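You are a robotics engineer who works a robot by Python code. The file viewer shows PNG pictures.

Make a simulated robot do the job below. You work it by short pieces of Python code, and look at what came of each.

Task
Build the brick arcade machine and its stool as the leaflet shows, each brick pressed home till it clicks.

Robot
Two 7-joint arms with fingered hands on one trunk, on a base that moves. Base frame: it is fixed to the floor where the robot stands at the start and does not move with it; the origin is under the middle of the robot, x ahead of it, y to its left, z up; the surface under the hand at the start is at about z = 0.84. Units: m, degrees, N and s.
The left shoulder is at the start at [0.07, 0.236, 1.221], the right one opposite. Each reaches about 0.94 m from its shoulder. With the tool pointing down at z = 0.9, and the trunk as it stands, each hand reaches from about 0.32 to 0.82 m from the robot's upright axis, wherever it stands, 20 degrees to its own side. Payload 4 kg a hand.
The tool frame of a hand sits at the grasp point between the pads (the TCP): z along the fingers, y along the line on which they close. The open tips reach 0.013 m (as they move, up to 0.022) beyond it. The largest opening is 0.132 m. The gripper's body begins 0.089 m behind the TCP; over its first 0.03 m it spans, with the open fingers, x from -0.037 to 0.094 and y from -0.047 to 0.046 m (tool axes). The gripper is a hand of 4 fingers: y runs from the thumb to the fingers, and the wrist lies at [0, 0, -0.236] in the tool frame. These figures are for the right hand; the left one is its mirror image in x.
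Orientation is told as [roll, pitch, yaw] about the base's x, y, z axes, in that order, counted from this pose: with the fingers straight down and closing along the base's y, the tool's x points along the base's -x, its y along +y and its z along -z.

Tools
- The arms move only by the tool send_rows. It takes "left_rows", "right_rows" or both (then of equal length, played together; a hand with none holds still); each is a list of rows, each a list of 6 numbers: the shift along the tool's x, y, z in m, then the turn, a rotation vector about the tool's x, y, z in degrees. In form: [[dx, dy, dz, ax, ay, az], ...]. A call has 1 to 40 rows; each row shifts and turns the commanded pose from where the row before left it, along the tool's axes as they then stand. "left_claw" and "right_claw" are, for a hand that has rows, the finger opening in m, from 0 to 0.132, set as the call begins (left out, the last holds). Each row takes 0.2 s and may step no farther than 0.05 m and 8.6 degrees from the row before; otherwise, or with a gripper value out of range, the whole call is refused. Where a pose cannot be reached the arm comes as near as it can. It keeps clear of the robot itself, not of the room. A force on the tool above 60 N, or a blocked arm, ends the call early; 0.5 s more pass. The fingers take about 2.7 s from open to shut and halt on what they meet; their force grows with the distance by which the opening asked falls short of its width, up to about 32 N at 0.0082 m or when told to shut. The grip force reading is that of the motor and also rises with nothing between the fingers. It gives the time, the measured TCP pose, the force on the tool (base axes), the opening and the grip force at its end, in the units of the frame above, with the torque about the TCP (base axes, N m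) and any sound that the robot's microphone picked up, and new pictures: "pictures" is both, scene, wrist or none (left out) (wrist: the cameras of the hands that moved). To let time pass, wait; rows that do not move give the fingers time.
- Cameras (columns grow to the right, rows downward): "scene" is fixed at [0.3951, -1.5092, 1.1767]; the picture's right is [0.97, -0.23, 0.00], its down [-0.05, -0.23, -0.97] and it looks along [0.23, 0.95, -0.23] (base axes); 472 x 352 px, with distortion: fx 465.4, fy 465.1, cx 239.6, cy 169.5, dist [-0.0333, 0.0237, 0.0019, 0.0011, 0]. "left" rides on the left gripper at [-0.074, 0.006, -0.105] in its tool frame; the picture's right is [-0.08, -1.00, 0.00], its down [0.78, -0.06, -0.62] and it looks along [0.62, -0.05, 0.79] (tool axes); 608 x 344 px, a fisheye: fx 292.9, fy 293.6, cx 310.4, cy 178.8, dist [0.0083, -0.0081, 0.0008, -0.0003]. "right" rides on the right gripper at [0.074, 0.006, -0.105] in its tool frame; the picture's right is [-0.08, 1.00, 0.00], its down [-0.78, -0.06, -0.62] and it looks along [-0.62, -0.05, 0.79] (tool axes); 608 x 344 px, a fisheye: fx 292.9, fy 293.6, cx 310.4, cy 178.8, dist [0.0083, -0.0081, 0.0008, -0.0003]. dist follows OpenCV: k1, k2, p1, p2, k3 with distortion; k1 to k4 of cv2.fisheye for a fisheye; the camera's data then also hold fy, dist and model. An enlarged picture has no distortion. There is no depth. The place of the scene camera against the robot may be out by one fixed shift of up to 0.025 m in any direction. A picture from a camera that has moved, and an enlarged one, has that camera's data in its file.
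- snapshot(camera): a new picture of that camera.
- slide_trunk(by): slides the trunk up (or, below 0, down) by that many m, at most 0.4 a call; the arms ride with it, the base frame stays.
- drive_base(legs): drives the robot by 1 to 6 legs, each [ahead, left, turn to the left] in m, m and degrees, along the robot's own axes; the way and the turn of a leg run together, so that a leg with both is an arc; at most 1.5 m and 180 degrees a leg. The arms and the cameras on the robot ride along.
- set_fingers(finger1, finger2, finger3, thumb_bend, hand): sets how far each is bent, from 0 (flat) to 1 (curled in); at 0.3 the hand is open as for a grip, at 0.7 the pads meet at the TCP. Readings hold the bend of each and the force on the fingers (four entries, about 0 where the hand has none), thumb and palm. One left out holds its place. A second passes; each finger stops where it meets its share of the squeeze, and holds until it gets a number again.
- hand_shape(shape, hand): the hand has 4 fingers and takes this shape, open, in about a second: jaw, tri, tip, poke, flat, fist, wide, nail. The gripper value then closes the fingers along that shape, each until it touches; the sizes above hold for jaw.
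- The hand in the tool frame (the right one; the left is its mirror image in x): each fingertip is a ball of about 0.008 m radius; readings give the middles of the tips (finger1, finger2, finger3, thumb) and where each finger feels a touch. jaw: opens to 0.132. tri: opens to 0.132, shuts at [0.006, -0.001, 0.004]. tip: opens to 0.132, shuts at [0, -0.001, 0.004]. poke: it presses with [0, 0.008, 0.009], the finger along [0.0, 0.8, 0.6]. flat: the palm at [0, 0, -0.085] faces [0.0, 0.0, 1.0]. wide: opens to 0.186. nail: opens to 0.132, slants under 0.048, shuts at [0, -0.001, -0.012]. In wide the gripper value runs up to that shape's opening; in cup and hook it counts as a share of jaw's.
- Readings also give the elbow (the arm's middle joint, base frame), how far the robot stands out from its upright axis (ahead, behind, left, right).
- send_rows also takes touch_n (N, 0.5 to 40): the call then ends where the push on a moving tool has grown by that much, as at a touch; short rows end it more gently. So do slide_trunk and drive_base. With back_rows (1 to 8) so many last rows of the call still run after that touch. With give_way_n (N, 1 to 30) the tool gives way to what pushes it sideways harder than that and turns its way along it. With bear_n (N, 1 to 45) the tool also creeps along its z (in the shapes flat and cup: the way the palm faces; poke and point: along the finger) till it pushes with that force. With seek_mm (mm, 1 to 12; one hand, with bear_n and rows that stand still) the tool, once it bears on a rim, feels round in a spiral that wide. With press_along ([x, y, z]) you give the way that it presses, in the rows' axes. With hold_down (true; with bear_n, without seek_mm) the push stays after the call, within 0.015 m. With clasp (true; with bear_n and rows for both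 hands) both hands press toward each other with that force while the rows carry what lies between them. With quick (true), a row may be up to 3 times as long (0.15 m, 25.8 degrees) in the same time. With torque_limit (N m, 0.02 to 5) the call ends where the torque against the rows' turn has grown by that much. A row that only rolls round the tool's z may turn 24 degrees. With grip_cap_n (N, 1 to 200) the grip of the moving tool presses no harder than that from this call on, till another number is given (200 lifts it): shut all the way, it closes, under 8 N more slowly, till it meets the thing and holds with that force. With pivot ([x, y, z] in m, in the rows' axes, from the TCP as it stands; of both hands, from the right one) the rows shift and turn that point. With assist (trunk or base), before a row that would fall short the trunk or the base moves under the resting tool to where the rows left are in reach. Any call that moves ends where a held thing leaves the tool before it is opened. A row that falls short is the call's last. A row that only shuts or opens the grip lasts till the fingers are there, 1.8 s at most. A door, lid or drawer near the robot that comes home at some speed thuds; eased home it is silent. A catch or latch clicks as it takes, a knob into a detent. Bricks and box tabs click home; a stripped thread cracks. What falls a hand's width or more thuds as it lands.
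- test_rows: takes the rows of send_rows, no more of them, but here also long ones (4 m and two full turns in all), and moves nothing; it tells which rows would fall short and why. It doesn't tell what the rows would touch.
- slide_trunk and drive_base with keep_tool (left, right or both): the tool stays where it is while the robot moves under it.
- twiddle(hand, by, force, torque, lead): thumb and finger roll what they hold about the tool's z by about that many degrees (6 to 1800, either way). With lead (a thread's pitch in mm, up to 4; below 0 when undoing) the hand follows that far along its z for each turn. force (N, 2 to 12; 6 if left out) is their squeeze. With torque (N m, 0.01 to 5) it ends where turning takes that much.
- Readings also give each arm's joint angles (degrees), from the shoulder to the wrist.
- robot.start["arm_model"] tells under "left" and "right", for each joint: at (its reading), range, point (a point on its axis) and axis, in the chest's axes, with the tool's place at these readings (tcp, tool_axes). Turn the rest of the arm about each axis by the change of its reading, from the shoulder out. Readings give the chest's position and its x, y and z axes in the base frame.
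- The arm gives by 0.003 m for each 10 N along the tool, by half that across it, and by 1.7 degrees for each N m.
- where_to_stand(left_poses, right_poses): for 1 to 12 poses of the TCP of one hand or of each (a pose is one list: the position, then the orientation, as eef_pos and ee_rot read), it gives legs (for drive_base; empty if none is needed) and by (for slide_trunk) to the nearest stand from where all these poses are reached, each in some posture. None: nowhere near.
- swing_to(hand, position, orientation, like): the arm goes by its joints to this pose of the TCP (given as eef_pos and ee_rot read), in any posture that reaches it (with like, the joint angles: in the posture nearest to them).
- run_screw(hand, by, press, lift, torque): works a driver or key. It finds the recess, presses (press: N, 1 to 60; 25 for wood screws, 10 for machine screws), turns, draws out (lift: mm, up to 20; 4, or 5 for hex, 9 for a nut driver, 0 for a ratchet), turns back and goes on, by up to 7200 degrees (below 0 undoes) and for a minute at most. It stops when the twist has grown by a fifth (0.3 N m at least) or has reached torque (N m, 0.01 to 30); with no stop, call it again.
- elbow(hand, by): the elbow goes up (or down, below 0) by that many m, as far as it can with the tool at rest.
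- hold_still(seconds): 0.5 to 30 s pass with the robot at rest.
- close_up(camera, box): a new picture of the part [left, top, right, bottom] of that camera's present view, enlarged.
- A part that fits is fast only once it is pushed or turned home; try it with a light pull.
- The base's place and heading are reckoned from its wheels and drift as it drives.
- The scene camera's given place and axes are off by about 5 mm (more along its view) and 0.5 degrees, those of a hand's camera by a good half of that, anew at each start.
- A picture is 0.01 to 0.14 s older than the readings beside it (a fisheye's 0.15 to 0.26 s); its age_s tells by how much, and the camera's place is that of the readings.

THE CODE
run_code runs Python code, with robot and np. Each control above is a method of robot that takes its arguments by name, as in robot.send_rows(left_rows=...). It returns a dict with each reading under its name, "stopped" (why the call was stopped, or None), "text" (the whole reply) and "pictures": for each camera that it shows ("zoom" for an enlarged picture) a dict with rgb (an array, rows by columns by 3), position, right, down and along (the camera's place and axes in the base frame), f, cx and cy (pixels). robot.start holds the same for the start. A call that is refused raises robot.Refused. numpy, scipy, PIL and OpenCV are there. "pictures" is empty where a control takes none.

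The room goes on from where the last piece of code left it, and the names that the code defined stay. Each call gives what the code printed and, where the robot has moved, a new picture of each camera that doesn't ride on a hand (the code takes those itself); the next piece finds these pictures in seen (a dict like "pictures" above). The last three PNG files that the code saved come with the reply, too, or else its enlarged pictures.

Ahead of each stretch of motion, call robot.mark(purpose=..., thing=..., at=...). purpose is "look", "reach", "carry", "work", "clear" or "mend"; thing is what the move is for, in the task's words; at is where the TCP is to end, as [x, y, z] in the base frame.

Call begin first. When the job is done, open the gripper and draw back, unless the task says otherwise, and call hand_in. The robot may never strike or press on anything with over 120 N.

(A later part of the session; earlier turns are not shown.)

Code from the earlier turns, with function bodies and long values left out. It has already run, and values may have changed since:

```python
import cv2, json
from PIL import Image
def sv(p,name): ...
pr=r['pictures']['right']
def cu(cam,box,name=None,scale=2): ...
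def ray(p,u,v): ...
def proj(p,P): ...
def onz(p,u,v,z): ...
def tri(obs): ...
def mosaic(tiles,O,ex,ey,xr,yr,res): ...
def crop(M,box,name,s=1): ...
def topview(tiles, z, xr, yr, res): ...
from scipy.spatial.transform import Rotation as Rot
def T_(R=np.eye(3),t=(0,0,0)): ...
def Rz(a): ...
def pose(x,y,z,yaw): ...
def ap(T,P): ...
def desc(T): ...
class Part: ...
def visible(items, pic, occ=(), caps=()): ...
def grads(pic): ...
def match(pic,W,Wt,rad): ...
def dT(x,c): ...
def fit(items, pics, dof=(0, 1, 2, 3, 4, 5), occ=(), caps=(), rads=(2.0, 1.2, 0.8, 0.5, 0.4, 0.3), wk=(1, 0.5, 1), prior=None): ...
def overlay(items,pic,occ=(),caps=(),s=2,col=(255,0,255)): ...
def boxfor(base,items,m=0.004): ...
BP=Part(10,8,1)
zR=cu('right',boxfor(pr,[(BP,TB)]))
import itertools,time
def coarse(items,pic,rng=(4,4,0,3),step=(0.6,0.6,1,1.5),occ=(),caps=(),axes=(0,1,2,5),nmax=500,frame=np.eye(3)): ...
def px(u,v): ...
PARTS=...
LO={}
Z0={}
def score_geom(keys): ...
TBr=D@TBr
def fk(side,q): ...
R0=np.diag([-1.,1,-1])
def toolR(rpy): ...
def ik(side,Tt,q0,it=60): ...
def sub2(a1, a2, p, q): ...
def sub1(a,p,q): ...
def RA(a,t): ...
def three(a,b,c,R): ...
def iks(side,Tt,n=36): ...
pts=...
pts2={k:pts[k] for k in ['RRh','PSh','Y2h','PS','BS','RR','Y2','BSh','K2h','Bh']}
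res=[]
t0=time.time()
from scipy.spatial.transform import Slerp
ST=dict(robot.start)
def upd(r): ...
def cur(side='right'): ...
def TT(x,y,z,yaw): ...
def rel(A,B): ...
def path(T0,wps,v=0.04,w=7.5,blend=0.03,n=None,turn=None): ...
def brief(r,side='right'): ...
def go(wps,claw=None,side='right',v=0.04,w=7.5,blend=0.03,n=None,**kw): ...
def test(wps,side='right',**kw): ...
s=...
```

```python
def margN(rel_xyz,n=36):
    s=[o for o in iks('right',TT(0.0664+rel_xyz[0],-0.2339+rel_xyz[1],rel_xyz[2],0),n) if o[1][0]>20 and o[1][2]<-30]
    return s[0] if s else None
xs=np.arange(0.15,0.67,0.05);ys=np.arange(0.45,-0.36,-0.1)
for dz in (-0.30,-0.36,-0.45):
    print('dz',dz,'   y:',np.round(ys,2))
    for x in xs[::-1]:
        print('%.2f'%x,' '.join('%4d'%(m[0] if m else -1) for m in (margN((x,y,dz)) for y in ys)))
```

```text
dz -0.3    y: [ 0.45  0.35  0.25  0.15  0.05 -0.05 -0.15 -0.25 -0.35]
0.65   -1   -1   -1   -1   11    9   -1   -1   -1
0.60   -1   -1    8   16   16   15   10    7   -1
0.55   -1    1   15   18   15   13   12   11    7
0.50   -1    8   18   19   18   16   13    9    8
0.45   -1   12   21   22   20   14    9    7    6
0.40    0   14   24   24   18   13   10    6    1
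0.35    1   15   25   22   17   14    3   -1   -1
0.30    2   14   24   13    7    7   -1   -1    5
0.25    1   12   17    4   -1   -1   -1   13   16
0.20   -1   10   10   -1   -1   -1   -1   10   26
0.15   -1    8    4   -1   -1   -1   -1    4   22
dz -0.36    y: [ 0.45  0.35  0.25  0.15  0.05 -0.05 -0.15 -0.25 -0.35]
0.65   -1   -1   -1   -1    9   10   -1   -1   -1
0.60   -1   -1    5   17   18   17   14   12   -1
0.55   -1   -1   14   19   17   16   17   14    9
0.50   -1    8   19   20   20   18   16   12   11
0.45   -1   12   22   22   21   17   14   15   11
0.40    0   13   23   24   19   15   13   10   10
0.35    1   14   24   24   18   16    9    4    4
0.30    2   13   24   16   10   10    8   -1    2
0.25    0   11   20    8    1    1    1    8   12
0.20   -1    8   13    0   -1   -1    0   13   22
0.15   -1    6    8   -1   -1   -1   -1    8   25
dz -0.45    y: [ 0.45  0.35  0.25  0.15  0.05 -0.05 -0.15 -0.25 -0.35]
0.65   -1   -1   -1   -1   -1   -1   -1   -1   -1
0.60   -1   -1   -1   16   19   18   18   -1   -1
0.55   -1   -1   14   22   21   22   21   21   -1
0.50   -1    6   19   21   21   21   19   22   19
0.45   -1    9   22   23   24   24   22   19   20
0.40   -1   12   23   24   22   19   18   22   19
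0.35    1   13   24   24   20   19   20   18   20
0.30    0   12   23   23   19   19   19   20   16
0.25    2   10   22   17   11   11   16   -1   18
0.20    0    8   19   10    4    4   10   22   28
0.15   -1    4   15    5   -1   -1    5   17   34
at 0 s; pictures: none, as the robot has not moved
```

```python
robot.mark(purpose='reach',thing='first black brick',at=[0.417,-0.559,0.95])
r=upd(robot.slide_trunk(by=0.12));brief(r);print(r['chest position'])
C=pose(*r['chest position'],0)
sl=[o for o in iks('left',np.linalg.inv(C)@TT(0.2,0.52,1.03,90),72)]
for o in sl[:6]: print(round(o[0]),np.round(o[1]),o[2])
sr=[o for o in iks('right',np.linalg.inv(C)@TT(0.417,-0.559,0.94,11.4),72) if o[1][0]>20 and o[1][2]<-30]
for o in sr[:6]: print(round(o[0]),np.round(o[1]),o[2])
test([TT(0.45,0.18,1.15,30),TT(0.36,0.48,1.06,70),TT(0.22,0.54,1.02,90)],'left',blend=0.15)
```

```text
t 2.0 stop None | [0.4136, -0.3232, 1.1961] [0.1, 0.1, 0.0] F [0.3, -0.4, 0.3] M [0.0, 0.01, -0.03] w 0.1318 g 0.1
[0.0042, -0.0018, 1.3398]
10 [  7. 129. -48. 134. -37.   6. -63.] [0.0633 0.5215 0.2021]
10 [  1. 131. -46. 134. -33.   6. -61.] [0.0849 0.514  0.2113]
10 [ -5. 133. -44. 134. -28.   5. -59.] [0.107  0.5059 0.2186]
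10 [-10. 135. -43. 134. -23.   5. -58.] [0.1294 0.4971 0.2239]
10 [130.  24. 137. 134.  20.  -6. -47.] [0.3174 0.4001 0.1792]
10 [126.  22. 136. 134.  24.  -7. -47.] [0.3339 0.3888 0.1647]
12 [ 105.   83. -123.   94.  -72.    1.   -1.] [ 0.1382 -0.5752  0.0025]
9 [ 77.  85. -92.  94. -75.  -2.  -2.] [ 0.1288 -0.5767 -0.0143]
7 [ 118.   80. -140.   94.  -68.    3.    1.] [ 0.1485 -0.5724  0.0187]
5 [ 41.  84. -52.  94. -79.  -5.  -4.] [ 0.1204 -0.5769 -0.0317]
19 left hand would fall short: row 13, 14, 15, 16, 17, 18, 19 (row 13: joint 3, 5 at its end (1 is at the shoulder); short by 0.014 m and 2.0 degrees; another posture of the arm reaches the last pose; with assist the robot looks for a place from which the rows are in reach)
left fingertips at the last pose, as now bent (base frame): [[0.145, 0.564, 1.014], [0.145, 0.541, 1.014], [0.145, 0.518, 1.014], [0.295, 0.541, 1.015]]
at 2 s; pictures: scene
```

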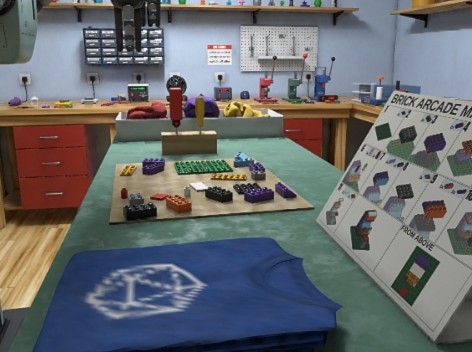

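```python
def rpy_of(T): return Rot.from_matrix(T[:3,:3]@R0).as_euler('xyz',degrees=True)
for p in [(0.2,0.62,1.0),(0.22,0.6,0.98),(0.18,0.65,1.0)]:
    sl=[o for o in iks('left',np.linalg.inv(C)@TT(*p,70),72) if o[1][0]>60 and o[1][2]<-60]
    for o in sl[:3]: print(p,round(o[0]),np.round(o[1]),o[2])
test([TT(0.50,0.2,1.14,25),TT(0.42,0.55,1.04,55),TT(0.2,0.62,1.0,70)],'left',blend=0.2)
r=robot.snapshot(camera='left');pl1=r['pictures']['left'];sv(pl1,'a.png')
r=robot.snapshot(camera='right');pr1=r['pictures']['right'];sv(pr1,'b.png')
```

```text
(0.2, 0.62, 1.0) 12 [  66.  118.  -84.  112.  -72.    4. -114.] [-0.0567  0.5584  0.0569]
(0.2, 0.62, 1.0) 7 [  74.  119.  -88.  112.  -77.    2. -116.] [-0.0674  0.5569  0.038 ]
(0.2, 0.62, 1.0) 3 [  82.  120.  -91.  112.  -81.    0. -117.] [-0.0765  0.5547  0.0183]
(0.22, 0.6, 0.98) 13 [  68.  114.  -87.  114.  -71.    1. -110.] [-0.0378  0.5671  0.0437]
(0.22, 0.6, 0.98) 8 [  77.  115.  -92.  114.  -76.   -1. -111.] [-0.049   0.5653  0.0249]
(0.22, 0.6, 0.98) 4 [  86.  116.  -96.  114.  -80.   -2. -113.] [-0.0587  0.5626  0.0053]
(0.18, 0.65, 1.0) 12 [  68.  120.  -86.  107.  -72.    6. -121.] [-0.066   0.5548  0.0566]
(0.18, 0.65, 1.0) 8 [  75.  120.  -89.  107.  -76.    4. -123.] [-0.0763  0.553   0.0384]
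(0.18, 0.65, 1.0) 3 [  82.  121.  -92.  107.  -81.    1. -124.] [-0.0852  0.5506  0.0195]
22 left hand would fall short: row 16, 17, 18, 19, 20, 21, 22 (row 16: joint 3, 5 at its end (1 is at the shoulder); short by 0.039 m and 3.0 degrees; another posture of the arm reaches the last pose; with assist the robot looks for a place from which the rows are in reach)
left fingertips at the last pose, as now bent (base frame): [[0.137, 0.667, 0.993], [0.129, 0.646, 0.993], [0.122, 0.624, 0.993], [0.27, 0.595, 0.995]]
at 2 s; pictures: scene, a.png, b.png
```

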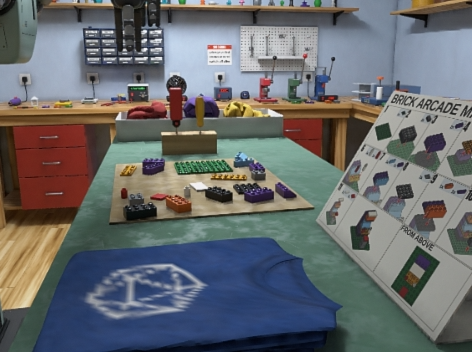

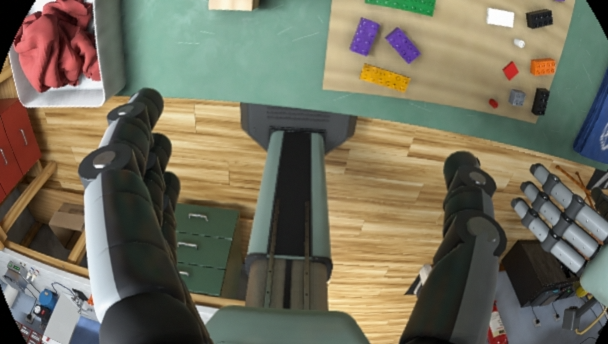

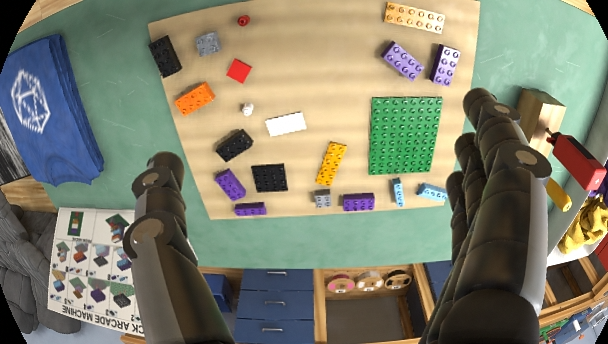

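```python
PT={k:v[0] for k,v in PARTS.items()};PT['BP']=BP;LO['BP']=pose(TBr[0,3],TBr[1,3],0.848,-0.55)
for k in LO: LO[k][2,3]=0.848
def camT(p): 
    U,_,V=np.linalg.svd(np.array([p['right'],p['down'],p['along']]).T);return T_(U@V,p['position'])
def setcam(p,Tc):
    q={k:v for k,v in p.items()};q['position']=Tc[:3,3].copy();q['right'],q['down'],q['along']=Tc[:3,:3].T.copy();return q
def fingercaps(st,Tt):
    caps=[];tips=np.array(st['right_fingertips'])
    for i,t in enumerate(tips):
        b=np.array([[.023,.04,-.085],[0,.04,-.085],[-.023,.04,-.085],[0,-.04,-.085]][i])
        for u in np.linspace(0,1,14):
            c=t+(b-t)*u;c[1]+=np.sign(b[1])*0.008*np.sin(np.pi*u);caps.append((ap(Tt,c),0.0115+0.012*min(u*2.5,1)))
    return caps
VIEWS=[]
XC=np.eye(4)   # correction of the hand camera, in the camera's own frame
def grab(keys,base=None,m=0.006,minpx=0):
    base=base or robot.snapshot(camera='right')['pictures']['right']
    V=dict(Tc=camT(base),Tt=cur(),st=dict(ST),z={},d=np.eye(4),base=base);b2=setcam(base,V['Tc']@XC);caps=fingercaps(ST,cur())
    for k in keys:
        it=[(PT[k],LO[k])];W,_,_=visible(it,b2,caps=caps)
        if len(W)<0.25*len(PT[k].P): continue
        try: V['z'][k]=cu('right',boxfor(b2,it,m))
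        except robot.Refused as e: print(k,e)
    return V
V0=dict(Tc=camT(pr),Tt=T_(toolR(robot.start['right_ee_rot']),robot.start['right_eef_pos']),st=dict(robot.start),z={k:z for k,z in Z0.items() if k not in('P2','BS')},d=np.eye(4),base=pr);V0['z']['BP']=zR
VIEWS=[V0,grab(list(PT))]
print(list(VIEWS[1]['z']))
for V in VIEWS: print(desc(np.linalg.inv(V['Tt'])@V['Tc']))
robot.mark(purpose='clear',thing='left hand, out of the way of the build',at=[0.2,0.62,1.0])
r=upd(robot.swing_to(hand='left',position=[0.2,0.62,1.0],orientation=[0,0,70],like=[66,118,-84,112,-72,4,-114]));brief(r,'left');print(r['left_joint angles'])
r=robot.snapshot(camera='left');pl2=r['pictures']['left'];Image.fromarray(pl2['rgb']).resize((1216,688)).save('a.png')
```

```text
['K1', 'K2', 'P1', 'P2', 'P3', 'P4', 'Y1', 'Y2', 'BS', 'B1', 'RR', 'RW', 'KP', 'OR', 'PS', 'G1', 'G2', 'TW', 'TR', 'BP']
xyz(mm) [  73.48    6.   -104.27] rpy [-38.1   -0.03  94.43]
xyz(mm) [  71.58    4.48 -104.87] rpy [-37.92  -0.05  94.55]
t 7.4 stop None | [0.2004, 0.6201, 1.0] [0.1, 0.0, 69.8] F [-0.2, 0.1, 0.4] M [0.02, -0.02, 0.03] w 0.1318 g 0.0
[62.1, 120.2, -82.6, 114.3, -68.8, 5.5, -114.2]
at 7 s; pictures: scene, a.png
```

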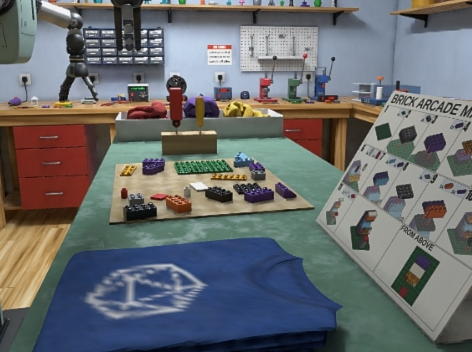

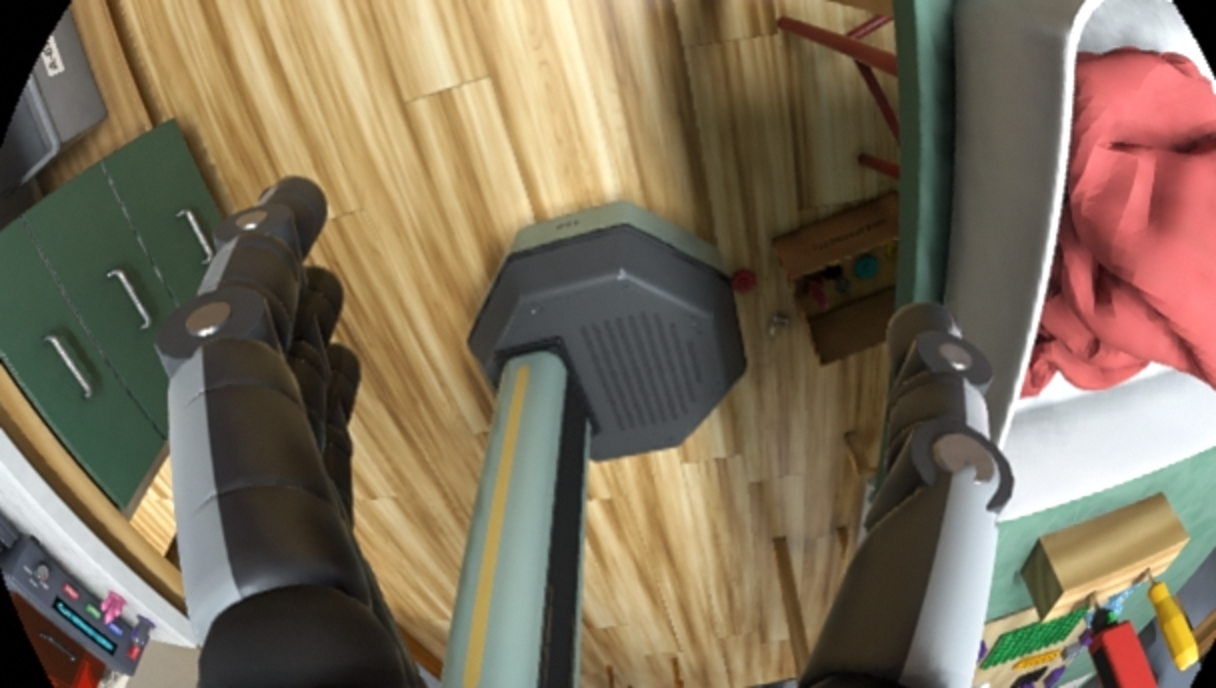

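```python
z=cu('left',[290,70,470,220],'a.png',2)
for nm,(u,v) in dict(spool=(743,281),screw=(778,322),box1=(775,238),box2=(822,365),box3=(800,315),stool=(780,22)).items(): print(nm,onz(pl2,u/2,v/2,0.0),onz(pl2,u/2,v/2,0.12))
for u,v in [(745,365),(730,280),(625,225),(680,445)]: print('base',onz(pl2,u/2,v/2,0.15),onz(pl2,u/2,v/2,0.2))
for i in range(3):
    r=robot.snapshot(camera='right');print(list(r.keys()) if i==0 else '');p=r['pictures']['right'];print(r.get('right_eef_pos'),r.get('right_ee_rot'),p['position'],p['along'])
print(ST['right_eef_pos'],ST['right_ee_rot'],pr1['position'],VIEWS[1]['Tc'][:3,3])
print(r['text'])
```

```text
spool [ 0.3022 -0.0087  0.    ] [0.2933 0.067  0.12  ]
screw [ 0.3666 -0.1401  0.    ] [ 0.3508 -0.0501  0.12  ]
box1 [0.3878 0.0798 0.    ] [0.3696 0.146  0.12  ]
box2 [ 0.4647 -0.3017  0.    ] [ 0.4382 -0.1941  0.12  ]
box3 [ 0.4211 -0.134   0.    ] [ 0.3993 -0.0446  0.12  ]
stool [0.4737 0.5258 0.    ] [0.4462 0.5436 0.12  ]
base [ 0.2641 -0.1198  0.15  ] [ 0.2618 -0.0775  0.2   ]
base [0.2669 0.0946 0.15  ] [0.2645 0.1257 0.2   ]
base [0.1043 0.257  0.15  ] [0.1103 0.2796 0.2   ]
base [ 0.0797 -0.3202  0.15  ] [ 0.0871 -0.2674  0.2   ]
['stopped', 'text', 'taken', 'pictures']
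None None [ 0.3388 -0.3159  1.3032] [ 0.6133 -0.0467 -0.7885]

None None [ 0.3388 -0.3159  1.3032] [ 0.6133 -0.0467 -0.7885]

None None [ 0.3388 -0.3159  1.3032] [ 0.6133 -0.0467 -0.7885]
[0.4132, -0.3213, 1.1969] [0.0, 0.1, 0.0] [ 0.3422 -0.3189  1.3011] [ 0.3422 -0.3189  1.3011]
taken
at 7 s; pictures: a.png
```

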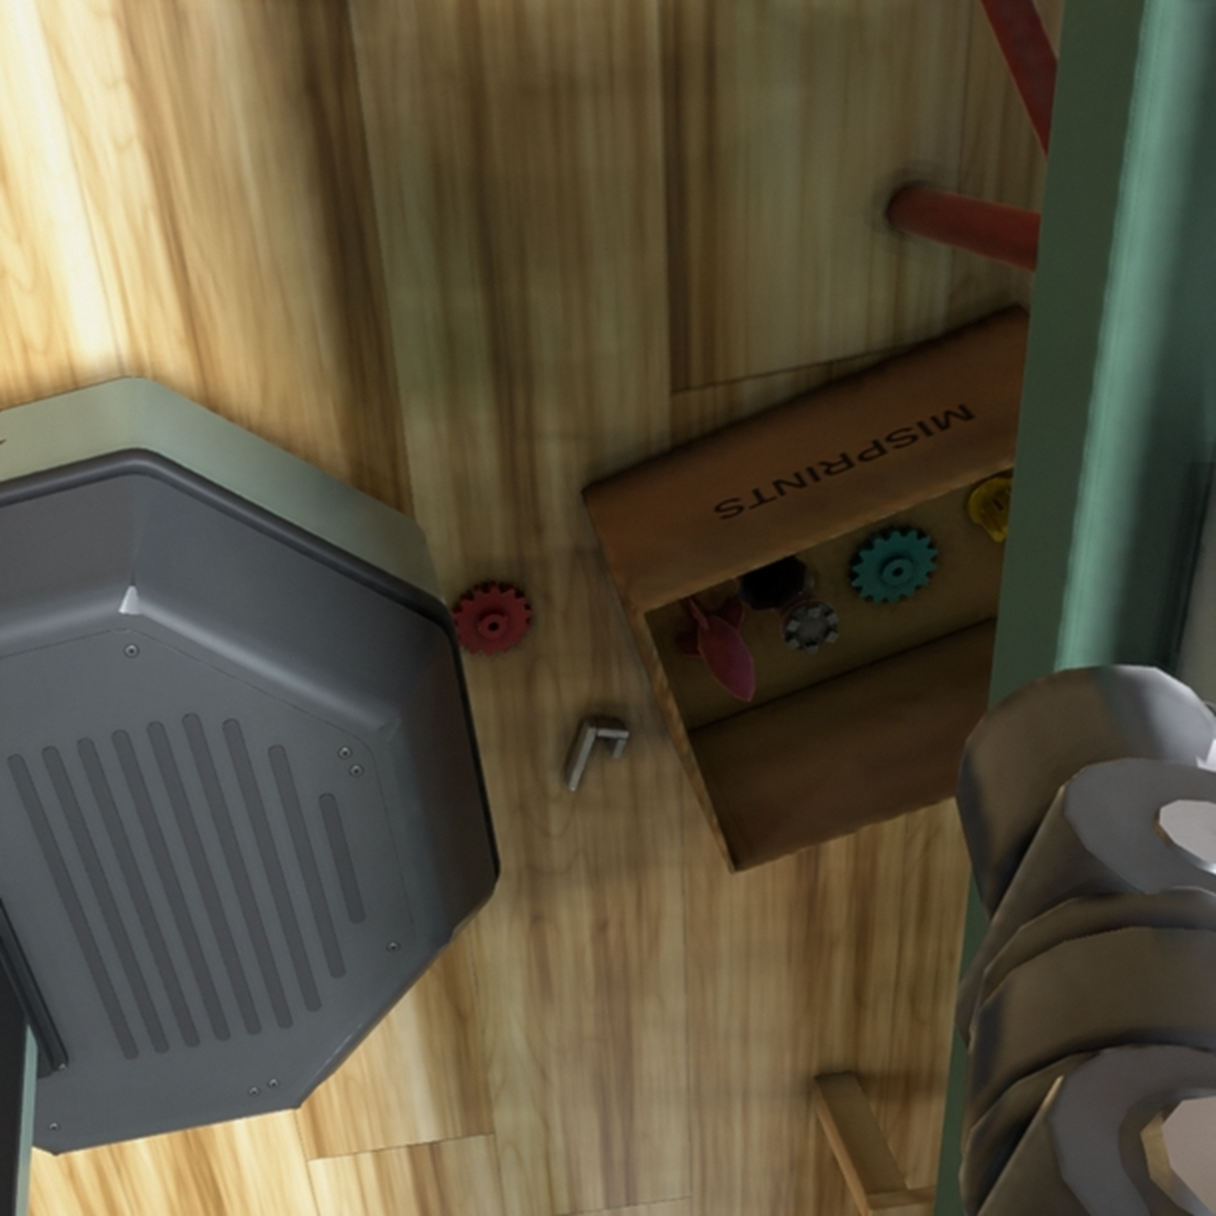

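```python
allp={k:(*LO[k][:2,3],) for k in ['PS','BS','RR','Y2','K2','G2','P4','P2','TR']}
allp['B0']=(.642,-.166);allp['B1']=(.546,-.166)
def margin_at(st,p,z,fam,n=36):
    Cc=pose(st[0]+.003,st[1],1.2193+st[3],st[2])
    s=iks('right',np.linalg.inv(Cc)@TT(p[0],p[1],z,30),n)
    s=[o for o in s if (o[1][0]>20 and o[1][2]<-30)] if fam=='N' else [o for o in s if o[1][1]>90 and abs(o[1][2])<90]
    return s[0][0] if s else -1
t0=time.time();print(list(allp))
for st in [(0,-0.12,38,.12),(0,-0.18,38,.12),(0,-0.12,38,.16),(0.03,-0.15,25,.12),(0.03,-0.12,28,.12),(0.03,-0.2,25,.08),(0.0,-0.2,50,.12),(0.0,-0.25,60,.12),(0.0,-0.25,60,.05)]:
    for fam in 'NF':
        print(st,fam,[ '%d/%d'%(margin_at(st,p,0.858,fam),margin_at(st,p,1.0 if k=='B0' else 0.92,fam)) for k,p in allp.items()])
print(time.time()-t0)
```

```text
['PS', 'BS', 'RR', 'Y2', 'K2', 'G2', 'P4', 'P2', 'TR', 'B0', 'B1']
(0, -0.12, 38, 0.12) N ['24/18', '21/19', '13/5', '11/2', '35/27', '23/15', '25/13', '22/18', '26/18', '25/10', '22/18']
(0, -0.12, 38, 0.12) F ['-1/-1', '-1/-1', '13/5', '-1/0', '35/28', '23/15', '-1/29', '-1/1', '26/18', '-1/15', '-1/6']
(0, -0.18, 38, 0.12) N ['23/16', '23/17', '9/0', '15/7', '26/19', '17/9', '26/-1', '20/18', '21/13', '24/11', '20/18']
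(0, -0.18, 38, 0.12) F ['-1/-1', '-1/-1', '9/0', '-1/-1', '26/19', '17/9', '-1/27', '-1/-1', '21/13', '-1/7', '-1/1']
(0, -0.12, 38, 0.16) N ['-1/25', '26/20', '19/10', '17/7', '31/32', '29/20', '30/22', '24/21', '32/23', '26/13', '24/21']
(0, -0.12, 38, 0.16) F ['-1/-1', '-1/-1', '20/10', '-1/-1', '40/32', '29/20', '-1/5', '-1/-1', '32/23', '-1/9', '-1/-1']
(0.03, -0.15, 25, 0.12) N ['23/16', '21/17', '-1/0', '17/9', '26/18', '17/9', '26/16', '23/21', '-1/14', '23/19', '23/19']
(0.03, -0.15, 25, 0.12) F ['-1/-1', '-1/-1', '9/0', '-1/-1', '26/18', '17/9', '-1/2', '-1/-1', '21/14', '-1/0', '-1/-1']
(0.03, -0.12, 28, 0.12) N ['22/15', '20/20', '10/2', '13/4', '30/23', '19/11', '25/15', '20/18', '23/15', '24/14', '20/18']
(0.03, -0.12, 28, 0.12) F ['-1/-1', '-1/-1', '10/2', '-1/-1', '30/23', '19/11', '-1/8', '-1/-1', '23/15', '-1/6', '-1/-1']
(0.03, -0.2, 25, 0.08) N ['19/17', '-1/15', '1/-1', '18/11', '15/8', '7/0', '19/12', '24/23', '14/4', '21/17', '23/20']
(0.03, -0.2, 25, 0.08) F ['-1/-1', '-1/-1', '1/-1', '-1/-1', '15/8', '7/0', '-1/10', '-1/-1', '14/7', '-1/-1', '-1/-1']
(0.0, -0.2, 50, 0.12) N ['25/17', '22/20', '8/-1', '10/2', '27/19', '16/8', '34/32', '22/17', '19/11', '24/4', '23/12']
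(0.0, -0.2, 50, 0.12) F ['-1/31', '-1/-1', '8/-1', '-1/0', '27/19', '16/8', '42/40', '-1/3', '19/11', '-1/24', '-1/9']
(0.0, -0.25, 60, 0.12) N ['29/33', '22/19', '6/-1', '10/1', '21/16', '14/5', '45/36', '23/13', '16/8', '20/-1', '24/13']
(0.0, -0.25, 60, 0.12) F ['43/42', '-1/-1', '6/-1', '-1/1', '24/16', '14/5', '45/36', '-1/6', '16/8', '-1/29', '-1/17']
(0.0, -0.25, 60, 0.05) N ['33/30', '18/10', '-1/-1', '0/-1', '15/10', '4/-1', '35/27', '12/8', '7/1', '9/-1', '12/-1']
(0.0, -0.25, 60, 0.05) F ['42/35', '-1/7', '-1/-1', '0/-1', '15/10', '4/-1', '35/27', '8/10', '7/1', '17/25', '20/16']
31.030146598815918
at 7 s; pictures: none, as the robot has not moved
```

```python
robot.mark(purpose='reach',thing='first black brick',at=[0.417,-0.559,0.93])
r=upd(robot.hand_shape(shape='tip',hand='right'));brief(r);print(r['right_fingertips'],r['right_bend'])
r=upd(robot.swing_to(hand='right',position=[0.417,-0.559,0.93],orientation=[0,0,11.4],like=[105,83,-123,94,-72,1,-1]));brief(r);print(r['right_joint angles'],r['chest position'])
CMD=TT(0.417,-0.559,0.93,11.4)
b=robot.snapshot(camera='right')['pictures']['right'];Image.fromarray(b['rgb']).resize((1216,688),Image.LANCZOS).save('a.png')
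print(desc(np.linalg.inv(cur())@camT(b)))
z=cu('scene',[60,80,220,230],'b.png',2.5)
```

```text
t 8.3 stop None | [0.4134, -0.3212, 1.1969] [0.0, 0.1, 0.0] F [-0.3, 0.6, 0.2] M [-0.02, 0.0, -0.02] w 0.1319 g 0.1
[[0.0235, 0.1007, -0.0112], [-0.0001, 0.074, 0.005], [-0.0227, 0.1011, -0.0114], [0.0004, -0.0758, 0.0044]] [0.03, 0.3, 0.03, 0.26]
t 13.7 stop None | [0.4173, -0.5588, 0.9296] [-0.1, -0.2, 11.3] F [-0.2, -1.1, -0.5] M [-0.01, 0.01, 0.04] w 0.1318 g 0.1
[98.8, 81.6, -118.1, 92.5, -70.4, 0.3, -0.7] [0.0018, -0.0006, 1.3391]
xyz(mm) [  72.82    5.57 -105.66] rpy [-37.96  -0.01  94.42]
at 14 s; pictures: scene, a.png, b.png
```

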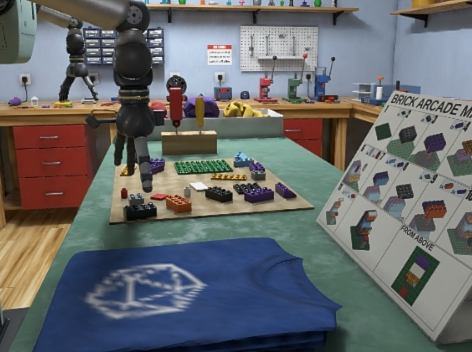

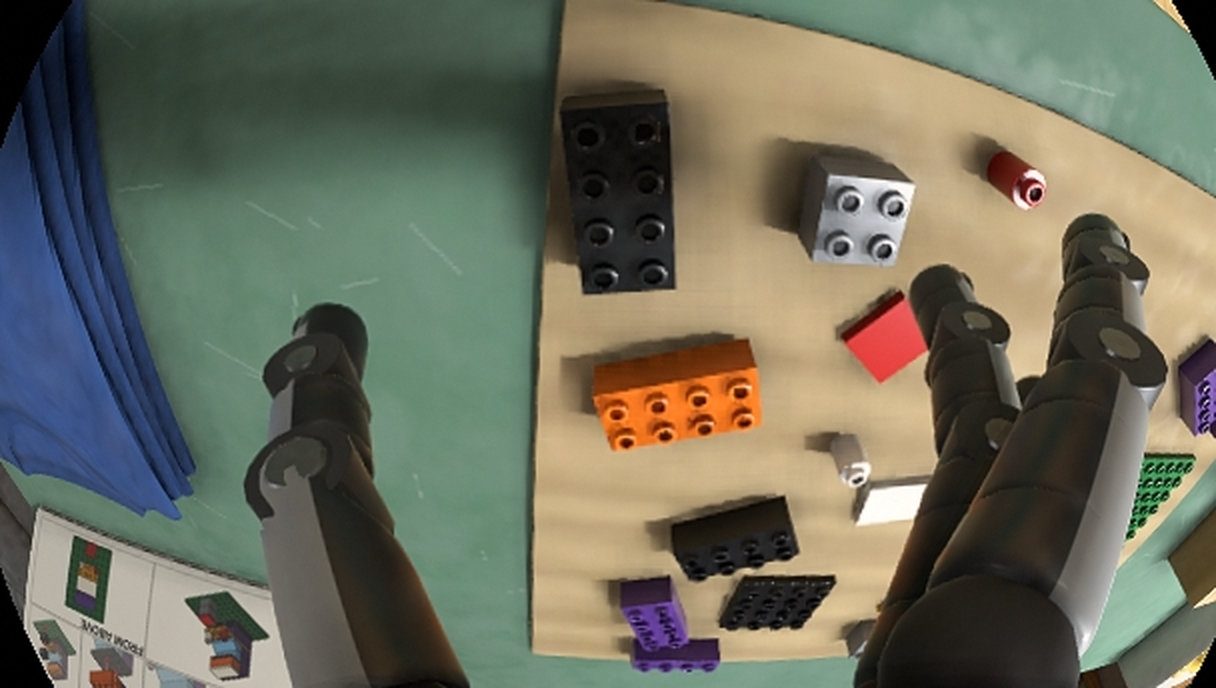

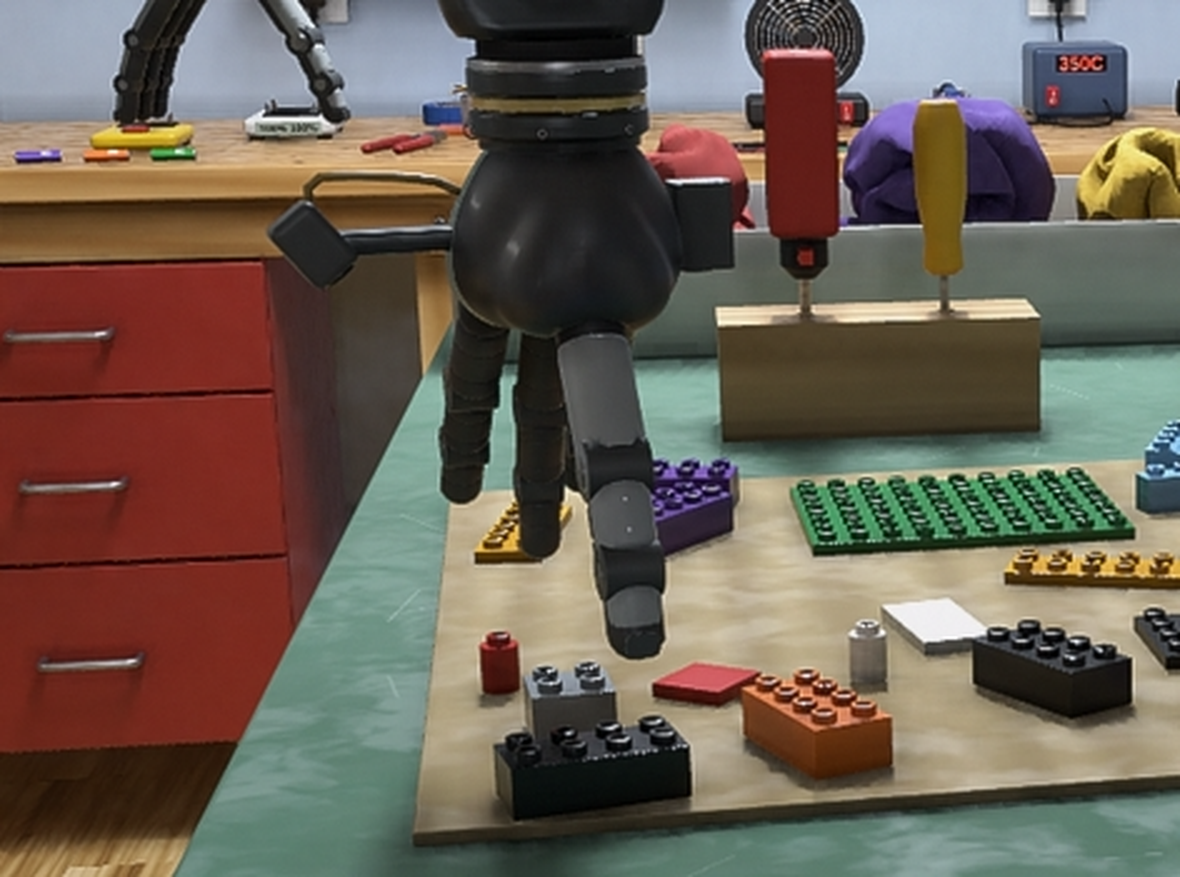

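```python
VIEWS.append(grab(list(PT),b));print(list(VIEWS[-1]['z']))
XN=T_(np.linalg.svd(np.array([[-0.08,1.0,0],[-0.78,-0.06,-0.62],[-0.62,-0.05,0.79]]).T)[0]@np.linalg.svd(np.array([[-0.08,1.0,0],[-0.78,-0.06,-0.62],[-0.62,-0.05,0.79]]).T)[2],[0.074,0.006,-0.105])
XN[:3,:3]=Rot.from_matrix([(np.linalg.inv(V['Tt'])@V['Tc'])[:3,:3] for V in VIEWS]).mean().as_matrix();print(desc(XN))
def skew(v): return np.array([[0,-v[2],v[1]],[v[2],0,-v[0]],[-v[1],v[0],0]])
def viewcam(V): return V['Tt']@V['d']@XN@XC       # d: per-view error of the hand pose, in the tool frame
def edge_sys(items,pic,rmm,occ=(),caps=(),wk=(1,0.5,1)):
    W,Wt,K=visible(items,pic,occ,caps)
    if len(W)<20: return None
    sc=pic['f']/np.median((W-pic['position'])@pic['along'])/1000
    q,n,ok,w=match(pic,W,Wt,max(2.0,round(rmm*sc*2)/2));tot=len(W);W,q,n,w,K=W[ok],q[ok],n[ok],w[ok],K[ok];uv=proj(pic,W)
    g=np.stack([((proj(pic,W+np.eye(3)[k]*1e-5)-uv)*n).sum(1)/1e-5/sc for k in range(3)],1)   # mm of residual per m
    return W,g,((q-uv)*n).sum(1)/sc,w*np.array(wk)[K],tot,sc
def twistJ(W,g,F):
    # Jacobian for a small motion (t,r) given in frame F
    return np.c_[g@F[:3,:3],np.cross(W-F[:3,3],g)@F[:3,:3]]
def ex6(x): return T_(Rot.from_rotvec(x[3:]).as_matrix(),x[:3])
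def lg6(T): return np.r_[T[:3,3],Rot.from_matrix(T[:3,:3]).as_rotvec()]
def lock(V,rng=(5,5,4,0)):
    # coarse per-view alignment using the biggest part views
    best=[]
    for k,z in V['z'].items():
        p=setcam(z,viewcam(V));D,s=coarse([(PT[k],LO[k])],p,rng=(5,5,0,0),step=(.5,.5,1,1),caps=fingercaps(V['st'],V['Tt']@V['d']));best.append(D[:3,3])
    m=np.median(best,0);V['d']=np.linalg.inv(V['Tt'])@T_(t=-m)@V['Tt']@V['d'];return m,np.round(np.array(best)[:,:2]*1000,1)
def bundle(rads,views=None,sp=0.0008,sr=0.1):
    global XC
    views=views or VIEWS;keys=sorted({k for V in views for k in V['z']});nv=len(views);N=6+6*nv+3*len(keys)+1
    for rmm in rads:
        H=np.zeros((N,N));gv=np.zeros(N);stats=[]
        for i,V in enumerate(views):
            Tc=viewcam(V);Tt=V['Tt']@V['d'];caps=fingercaps(V['st'],Tt);s_=[]
            for k,z in V['z'].items():
                Tp=V.get('T',{}).get(k,LO[k]);occ=[(PT[j],LO[j]) for j in V.get('occ',[])]
                e=edge_sys([(PT[k],Tp)],setcam(z,Tc),rmm,occ,caps)
                if e is None: continue
                W,g,r,w,tot,sc=e;w=w/(1+(r/max(rmm*.4,.12))**2)**2;w=w/(max(0.06,0.25/sc)**2)/max(1,w.sum()/25)
                Jp=twistJ(W,g,Tp);J=np.c_[-twistJ(W,g,Tc),-twistJ(W,g,Tt),Jp[:,[0,1,5]],Jp[:,2]];j=keys.index(k)
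                idx=[*range(6),*range(6+6*i,12+6*i),*range(6+6*nv+3*j,9+6*nv+3*j),N-1]
                H[np.ix_(idx,idx)]+=J.T@(J*w[:,None]);gv[idx]+=J.T@(w*r);s_.append((abs(r)<0.2).sum()/tot)
            stats.append(np.round(s_,2))
            pw=1/np.r_[[sp]*3,[np.radians(sr)]*3]**2;idx=np.arange(6+6*i,12+6*i);H[idx,idx]+=pw;gv[idx]-=pw*lg6(V['d'])
        pw=1/np.r_[[.003]*3,[np.radians(.3)]*3]**2;idx=np.arange(6);H[idx,idx]+=pw;gv[idx]-=pw*lg6(XC)
        idx=np.arange(6+6*nv,N);H[idx,idx]+=1e3
        x=np.linalg.solve(H,gv);XC=XC@ex6(x[:6])
        for i,V in enumerate(views): V['d']=V['d']@ex6(x[6+6*i:12+6*i])
        for j,k in enumerate(keys):
            a=x[6+6*nv+3*j:9+6*nv+3*j];LO[k]=LO[k]@ex6(np.array([a[0],a[1],x[-1],0,0,a[2]]))
    print('cam in tool',desc(XN@XC),'sd',np.sqrt(np.diag(np.linalg.inv(H))[:6])*[1e3,1e3,1e3,57,57,57],'zb',LO[keys[0]][2,3])
    for V,s in zip(views,stats): print(desc(V['d']),s)
for V in VIEWS: print(lock(V)[0])
bundle((2,2,1.5,1.5,1,1,.7,.7,.5,.5,.4))
for k in LO: print(k,desc(LO[k]))
```

```text
['K1', 'K2', 'P4', 'RR', 'KP', 'OR', 'PS', 'G2']
xyz(mm) [  74.    6. -105.] rpy [-37.99  -0.03  94.47]
[-0.001  -0.0005  0.    ]
[-0.0015  0.      0.    ]
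[-0.002  0.001  0.   ]
cam in tool xyz(mm) [  73.91    5.62 -105.01] rpy [-37.91   0.18  94.55] sd [2.6225 2.6388 2.7913 0.0568 0.1195 0.1474] zb 0.8472135539930942
xyz(mm) [0.25 0.3  0.58] rpy [-0.05 -0.07  0.03] [0.93 0.96 0.88 0.89 0.97 0.93 0.73 0.97 0.98 0.88 0.95 0.98 0.9  0.9  0.95 0.99 0.99 0.88]
xyz(mm) [-0.11 -0.36 -0.89] rpy [-0.02  0.02  0.01] [0.93 0.99 0.88 0.26 0.85 0.92 0.92 0.76 0.26 0.93 0.92 0.82 0.87 0.97 0.73 0.91 0.95 0.94 0.99 0.86]
xyz(mm) [-0.15  0.03  0.31] rpy [ 0.04  0.06 -0.03] [0.94 0.94 0.97 0.8  0.82 0.99 0.76 0.92]
K1 xyz(mm) [ 598.   -474.63  847.21] rpy [  0.     0.   -61.76]
K2 xyz(mm) [ 415.   -558.38  847.21] rpy [ 0.    0.   11.27]
P1 xyz(mm) [ 463.69 -179.87  847.21] rpy [  0.     0.   -38.72]
P2 xyz(mm) [ 473.76 -106.98  847.21] rpy [ 0.    0.   77.27]
P3 xyz(mm) [ 753.51 -248.3   847.21] rpy [ 0.    0.   -1.66]
P4 xyz(mm) [ 687.52 -503.4   847.21] rpy [  0.     0.   -69.06]
Y1 xyz(mm) [ 659.45 -303.08  847.21] rpy [  0.     0.   -20.47]
Y2 xyz(mm) [ 393.19 -159.96  847.21] rpy [ 0.    0.   80.03]
BS xyz(mm) [750.07 -87.39 847.21] rpy [  0.     0.   157.69]
B1 xyz(mm) [ 735.62 -164.69  847.21] rpy [  0.     0.   -76.82]
RR xyz(mm) [ 382.39 -417.38  847.21] rpy [0.   0.   0.02]
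RW xyz(mm) [ 529.13 -435.11  847.21] rpy [0.   0.   0.02]
KP xyz(mm) [ 682.21 -422.31  847.21] rpy [ 0.    0.   -0.43]
OR xyz(mm) [ 498.3  -525.05  847.21] rpy [ 0.    0.   19.79]
PS xyz(mm) [ 761.16 -477.29  847.21] rpy [0.   0.   1.28]
G1 xyz(mm) [ 736.63 -321.29  847.21] rpy [0.   0.   2.31]
G2 xyz(mm) [ 408.81 -479.08  847.21] rpy [0.   0.   5.48]
TW xyz(mm) [ 566.59 -376.17  847.21] rpy [0.   0.   9.09]
TR xyz(mm) [ 463.25 -439.91  847.21] rpy [  0.     0.   -37.06]
BP xyz(mm) [ 609.03 -164.94  847.21] rpy [ 0.    0.   -0.72]
at 14 s; pictures: 137_zoom.png, 138_zoom.png, 139_zoom.png
```

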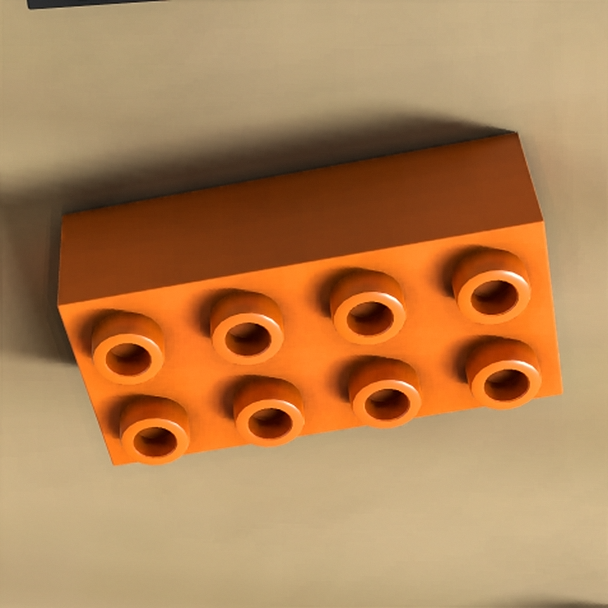

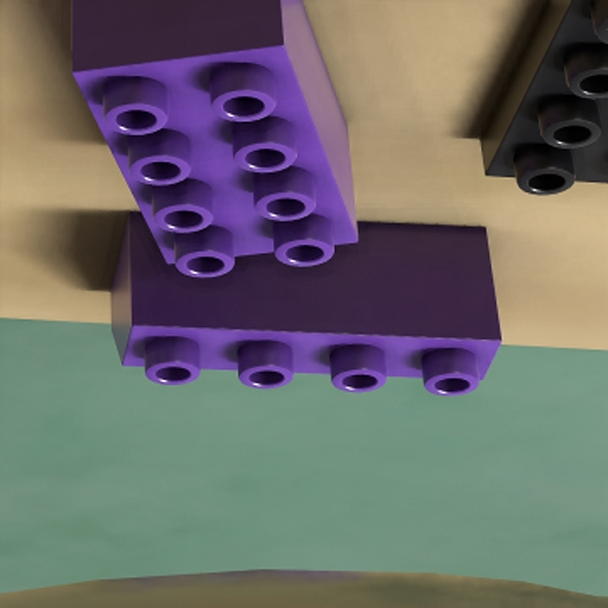

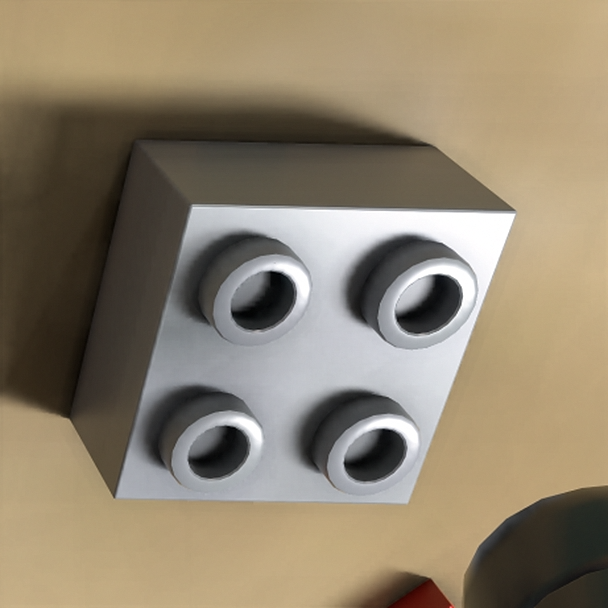

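```python
V=VIEWS[1]
for k in('P2','BS'):
    p=setcam(V['z'][k],viewcam(V));D,s=coarse([(PT[k],LO[k])],p,rng=(8,8,0,3),step=(.5,.5,1,1));LO[k]=D@LO[k]
    D,info=fit([(PT[k],LO[k])],[p],dof=(0,1,5),rads=(1,.7,.5));LO[k]=D@LO[k];print(k,desc(LO[k]),info)
def circ_sphere(p,c,r,n=48):
    d=c-p['position'];L=np.linalg.norm(d);d/=L;a=np.cross(d,[0.3,0.5,0.8]);a/=np.linalg.norm(a);b_=np.cross(d,a);t=np.linspace(0,2*np.pi,n)[:,None]
    return proj(p,c-d*r*r/L+r*np.sqrt(1-(r/L)**2)*(a*np.cos(t)+b_*np.sin(t)))
def tipview(which=(3,1,0),name='a.png'):
    b=setcam(robot.snapshot(camera='right')['pictures']['right'],XN@XC);ims=[];zs_=[]
    for i in which:
        c=np.array(ST['right_fingertips'][i]);u,v=proj(b,c)
        z=setcam(cu('right',[int(u-35),int(v-30),int(u+35),int(v+40)]),XN@XC);im=(255*(z['rgb']/255.)**0.6).astype(np.uint8);zs_.append(z)
        for q in circ_sphere(z,c,0.008): cv2.circle(im,tuple(np.round(q).astype(int)),1,(255,0,255),-1)
        ims.append(im)
    Image.fromarray(np.hstack(ims)).save(name);return zs_
tz=tipview();print(ST['right_fingertips'],[ (z['f'],z['cx'],z['cy']) for z in tz])
```

```text
P2 xyz(mm) [ 469.46 -105.97  847.21] rpy [ 0.    0.   77.17] {'n': 602, 'inl': 0.78, 'med': 0.084}
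BS xyz(mm) [747.34 -86.24 847.21] rpy [  0.     0.   157.33] {'n': 487, 'inl': 0.71, 'med': 0.078}
[[0.0225, 0.1023, -0.0116], [-0.0001, 0.074, 0.005], [-0.0233, 0.1021, -0.0118], [0.0004, -0.0758, 0.0044]] [(1890.1, 1392.3, 332.5), (1841.5, -773.5, 480.3), (1150.4, -880.6, 573.4)]
at 14 s; pictures: a.png
```

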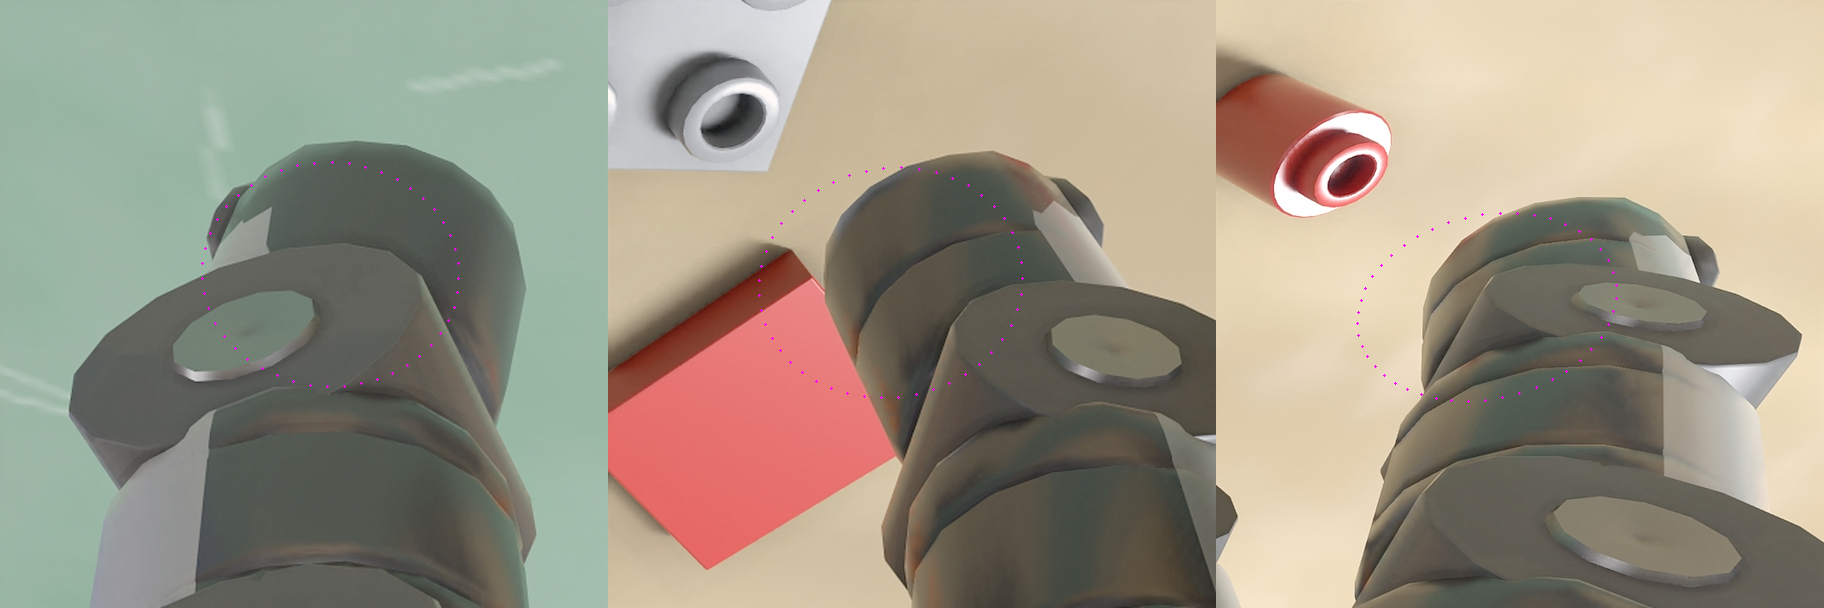

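```python
XN=XN@ex6(np.array([-0.0038,0.0005,0.0014,0,0,0]));XC[:3,3]=0
for V in VIEWS[:1]: pass
sh=(VIEWS[0]['Tt']@XN)[:3,:3]@np.array([-0.0038,0.0005,0.0014])+np.array([0,0.0004,0])
for k in LO: LO[k][:3,3]+=sh
for V in VIEWS: print(lock(V)[0])
import inspect
PRI=[.0007,.0008,.0015]
def bundle(rads,views=None,sp=0.0006,sr=0.1):
    global XC
    views=views or VIEWS;keys=sorted({k for V in views for k in V['z']});nv=len(views);N=6+6*nv+3*len(keys)+1
    for rmm in rads:
        H=np.zeros((N,N));gv=np.zeros(N);stats=[]
        for i,V in enumerate(views):
            Tc=viewcam(V);Tt=V['Tt']@V['d'];caps=fingercaps(V['st'],Tt);s_=[]
            for k,z in V['z'].items():
                Tp=LO[k];occ=[(p,Tp@T) for p,T in V.get('built',[])] if k=='BP' else []
                occ+=[(p,Tc@T) for p,T in V.get('held',[])]
                e=edge_sys([(PT[k],Tp)],setcam(z,Tc),rmm,occ,caps)
                if e is None: continue
                W,g,r,w,tot,sc=e;w=w/(1+(r/max(rmm*.4,.12))**2)**2;w=w/(max(0.06,0.25/sc)**2)/max(1,w.sum()/(80 if k=='BP' else 25))
                Jp=twistJ(W,g,Tp);J=np.c_[-twistJ(W,g,Tc),-twistJ(W,g,Tt),Jp[:,[0,1,5]],Jp[:,2]];j=keys.index(k)
                idx=[*range(6),*range(6+6*i,12+6*i),*range(6+6*nv+3*j,9+6*nv+3*j),N-1]
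                H[np.ix_(idx,idx)]+=J.T@(J*w[:,None]);gv[idx]+=J.T@(w*r);s_.append((abs(r)<0.2).sum()/tot)
            stats.append(np.round(s_,2))
            pw=1/np.r_[[sp]*3,[np.radians(sr)]*3]**2;idx=np.arange(6+6*i,12+6*i);H[idx,idx]+=pw;gv[idx]-=pw*lg6(V['d'])
        pw=1/np.r_[PRI,[np.radians(.3)]*3]**2;idx=np.arange(6);H[idx,idx]+=pw;gv[idx]-=pw*lg6(XC)
        idx=np.arange(6+6*nv,N);H[idx,idx]+=1e3
        x=np.linalg.solve(H,gv);XC=XC@ex6(x[:6])
        for i,V in enumerate(views): V['d']=V['d']@ex6(x[6+6*i:12+6*i])
        for j,k in enumerate(keys):
            a=x[6+6*nv+3*j:9+6*nv+3*j];LO[k]=LO[k]@ex6(np.array([a[0],a[1],x[-1],0,0,a[2]]))
    print('cam in tool',desc(XN@XC),'sd',np.round(np.sqrt(np.diag(np.linalg.inv(H))[:6])*[1e3,1e3,1e3,57,57,57],2),'zb',LO[keys[0]][2,3])
    for V,s in zip(views,stats): print(desc(V['d']),s.min(),np.median(s))
bundle((1.5,1,.7,.5,.4))
for k in('K2','G2','BP'): print(k,desc(LO[k]))
def yaw_of(T): return np.degrees(np.arctan2(T[1,0],T[0,0]))
CMD=VIEWS[-1]['Tt']@VIEWS[-1]['d']    # best estimate of where the hand is
def go(wps,claw=None,v=0.04,w=7.5,blend=0.03,n=None,pre=0,post=0,**kw):
    global CMD
    rows=[[0]*6]*pre+path(CMD,wps,v,w,blend,n)+[[0]*6]*post
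    a=dict(right_rows=rows)
    if claw is not None: a['right_claw']=float(claw)
    r=upd(robot.send_rows(**a,**kw));brief(r)
    CMD=wps[-1].copy() if not r['stopped'] else cur()
    return r
K=LO['K2']
robot.mark(purpose='reach',thing='first black brick',at=[K[0,3],K[1,3],0.866])
r=go([TT(K[0,3],K[1,3],0.897,yaw_of(K))],claw=0.046,n=6,post=2);print(r['right_fingertips'])
tz=tipview((3,1));b=robot.snapshot(camera='right')['pictures']['right'];Image.fromarray(b['rgb']).resize((1216,688),Image.LANCZOS).save('b.png')
```

```text
[0. 0. 0.]
[0. 0. 0.]
[0.0005 0.     0.    ]
cam in tool xyz(mm) [  73.14    2.12 -104.27] rpy [-37.92   0.17  94.46] sd [0.69 0.79 1.45 0.06 0.1  0.12] zb 0.8465316383169317
xyz(mm) [0.16 0.38 0.6 ] rpy [-0.04 -0.07  0.03] 0.73 0.94
xyz(mm) [-0.16 -0.25 -0.86] rpy [-0.02  0.01  0.  ] 0.73 0.91
xyz(mm) [ 0.03 -0.12  0.26] rpy [ 0.03  0.06 -0.03] 0.76 0.9299999999999999
K2 xyz(mm) [ 416.3  -561.74  846.53] rpy [ 0.    0.   11.37]
G2 xyz(mm) [ 409.98 -482.45  846.53] rpy [0.   0.   5.58]
BP xyz(mm) [ 609.6  -168.01  846.53] rpy [ 0.    0.   -0.62]
t 15.8 stop None | [0.4158, -0.5609, 0.8978] [0.1, 0.4, 11.3] F [-0.5, 0.3, 0.8] M [-0.02, 0.0, 0.04] w 0.052 g 0.1
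   > right joints allow a turn about the tool's z of: [170.0, -170.0]
[[0.0225, 0.1023, -0.0116], [-0.0002, 0.0312, 0.005], [-0.0233, 0.1021, -0.0118], [-0.0004, -0.0384, 0.0038]]
at 16 s; pictures: scene, a.png, b.png
```

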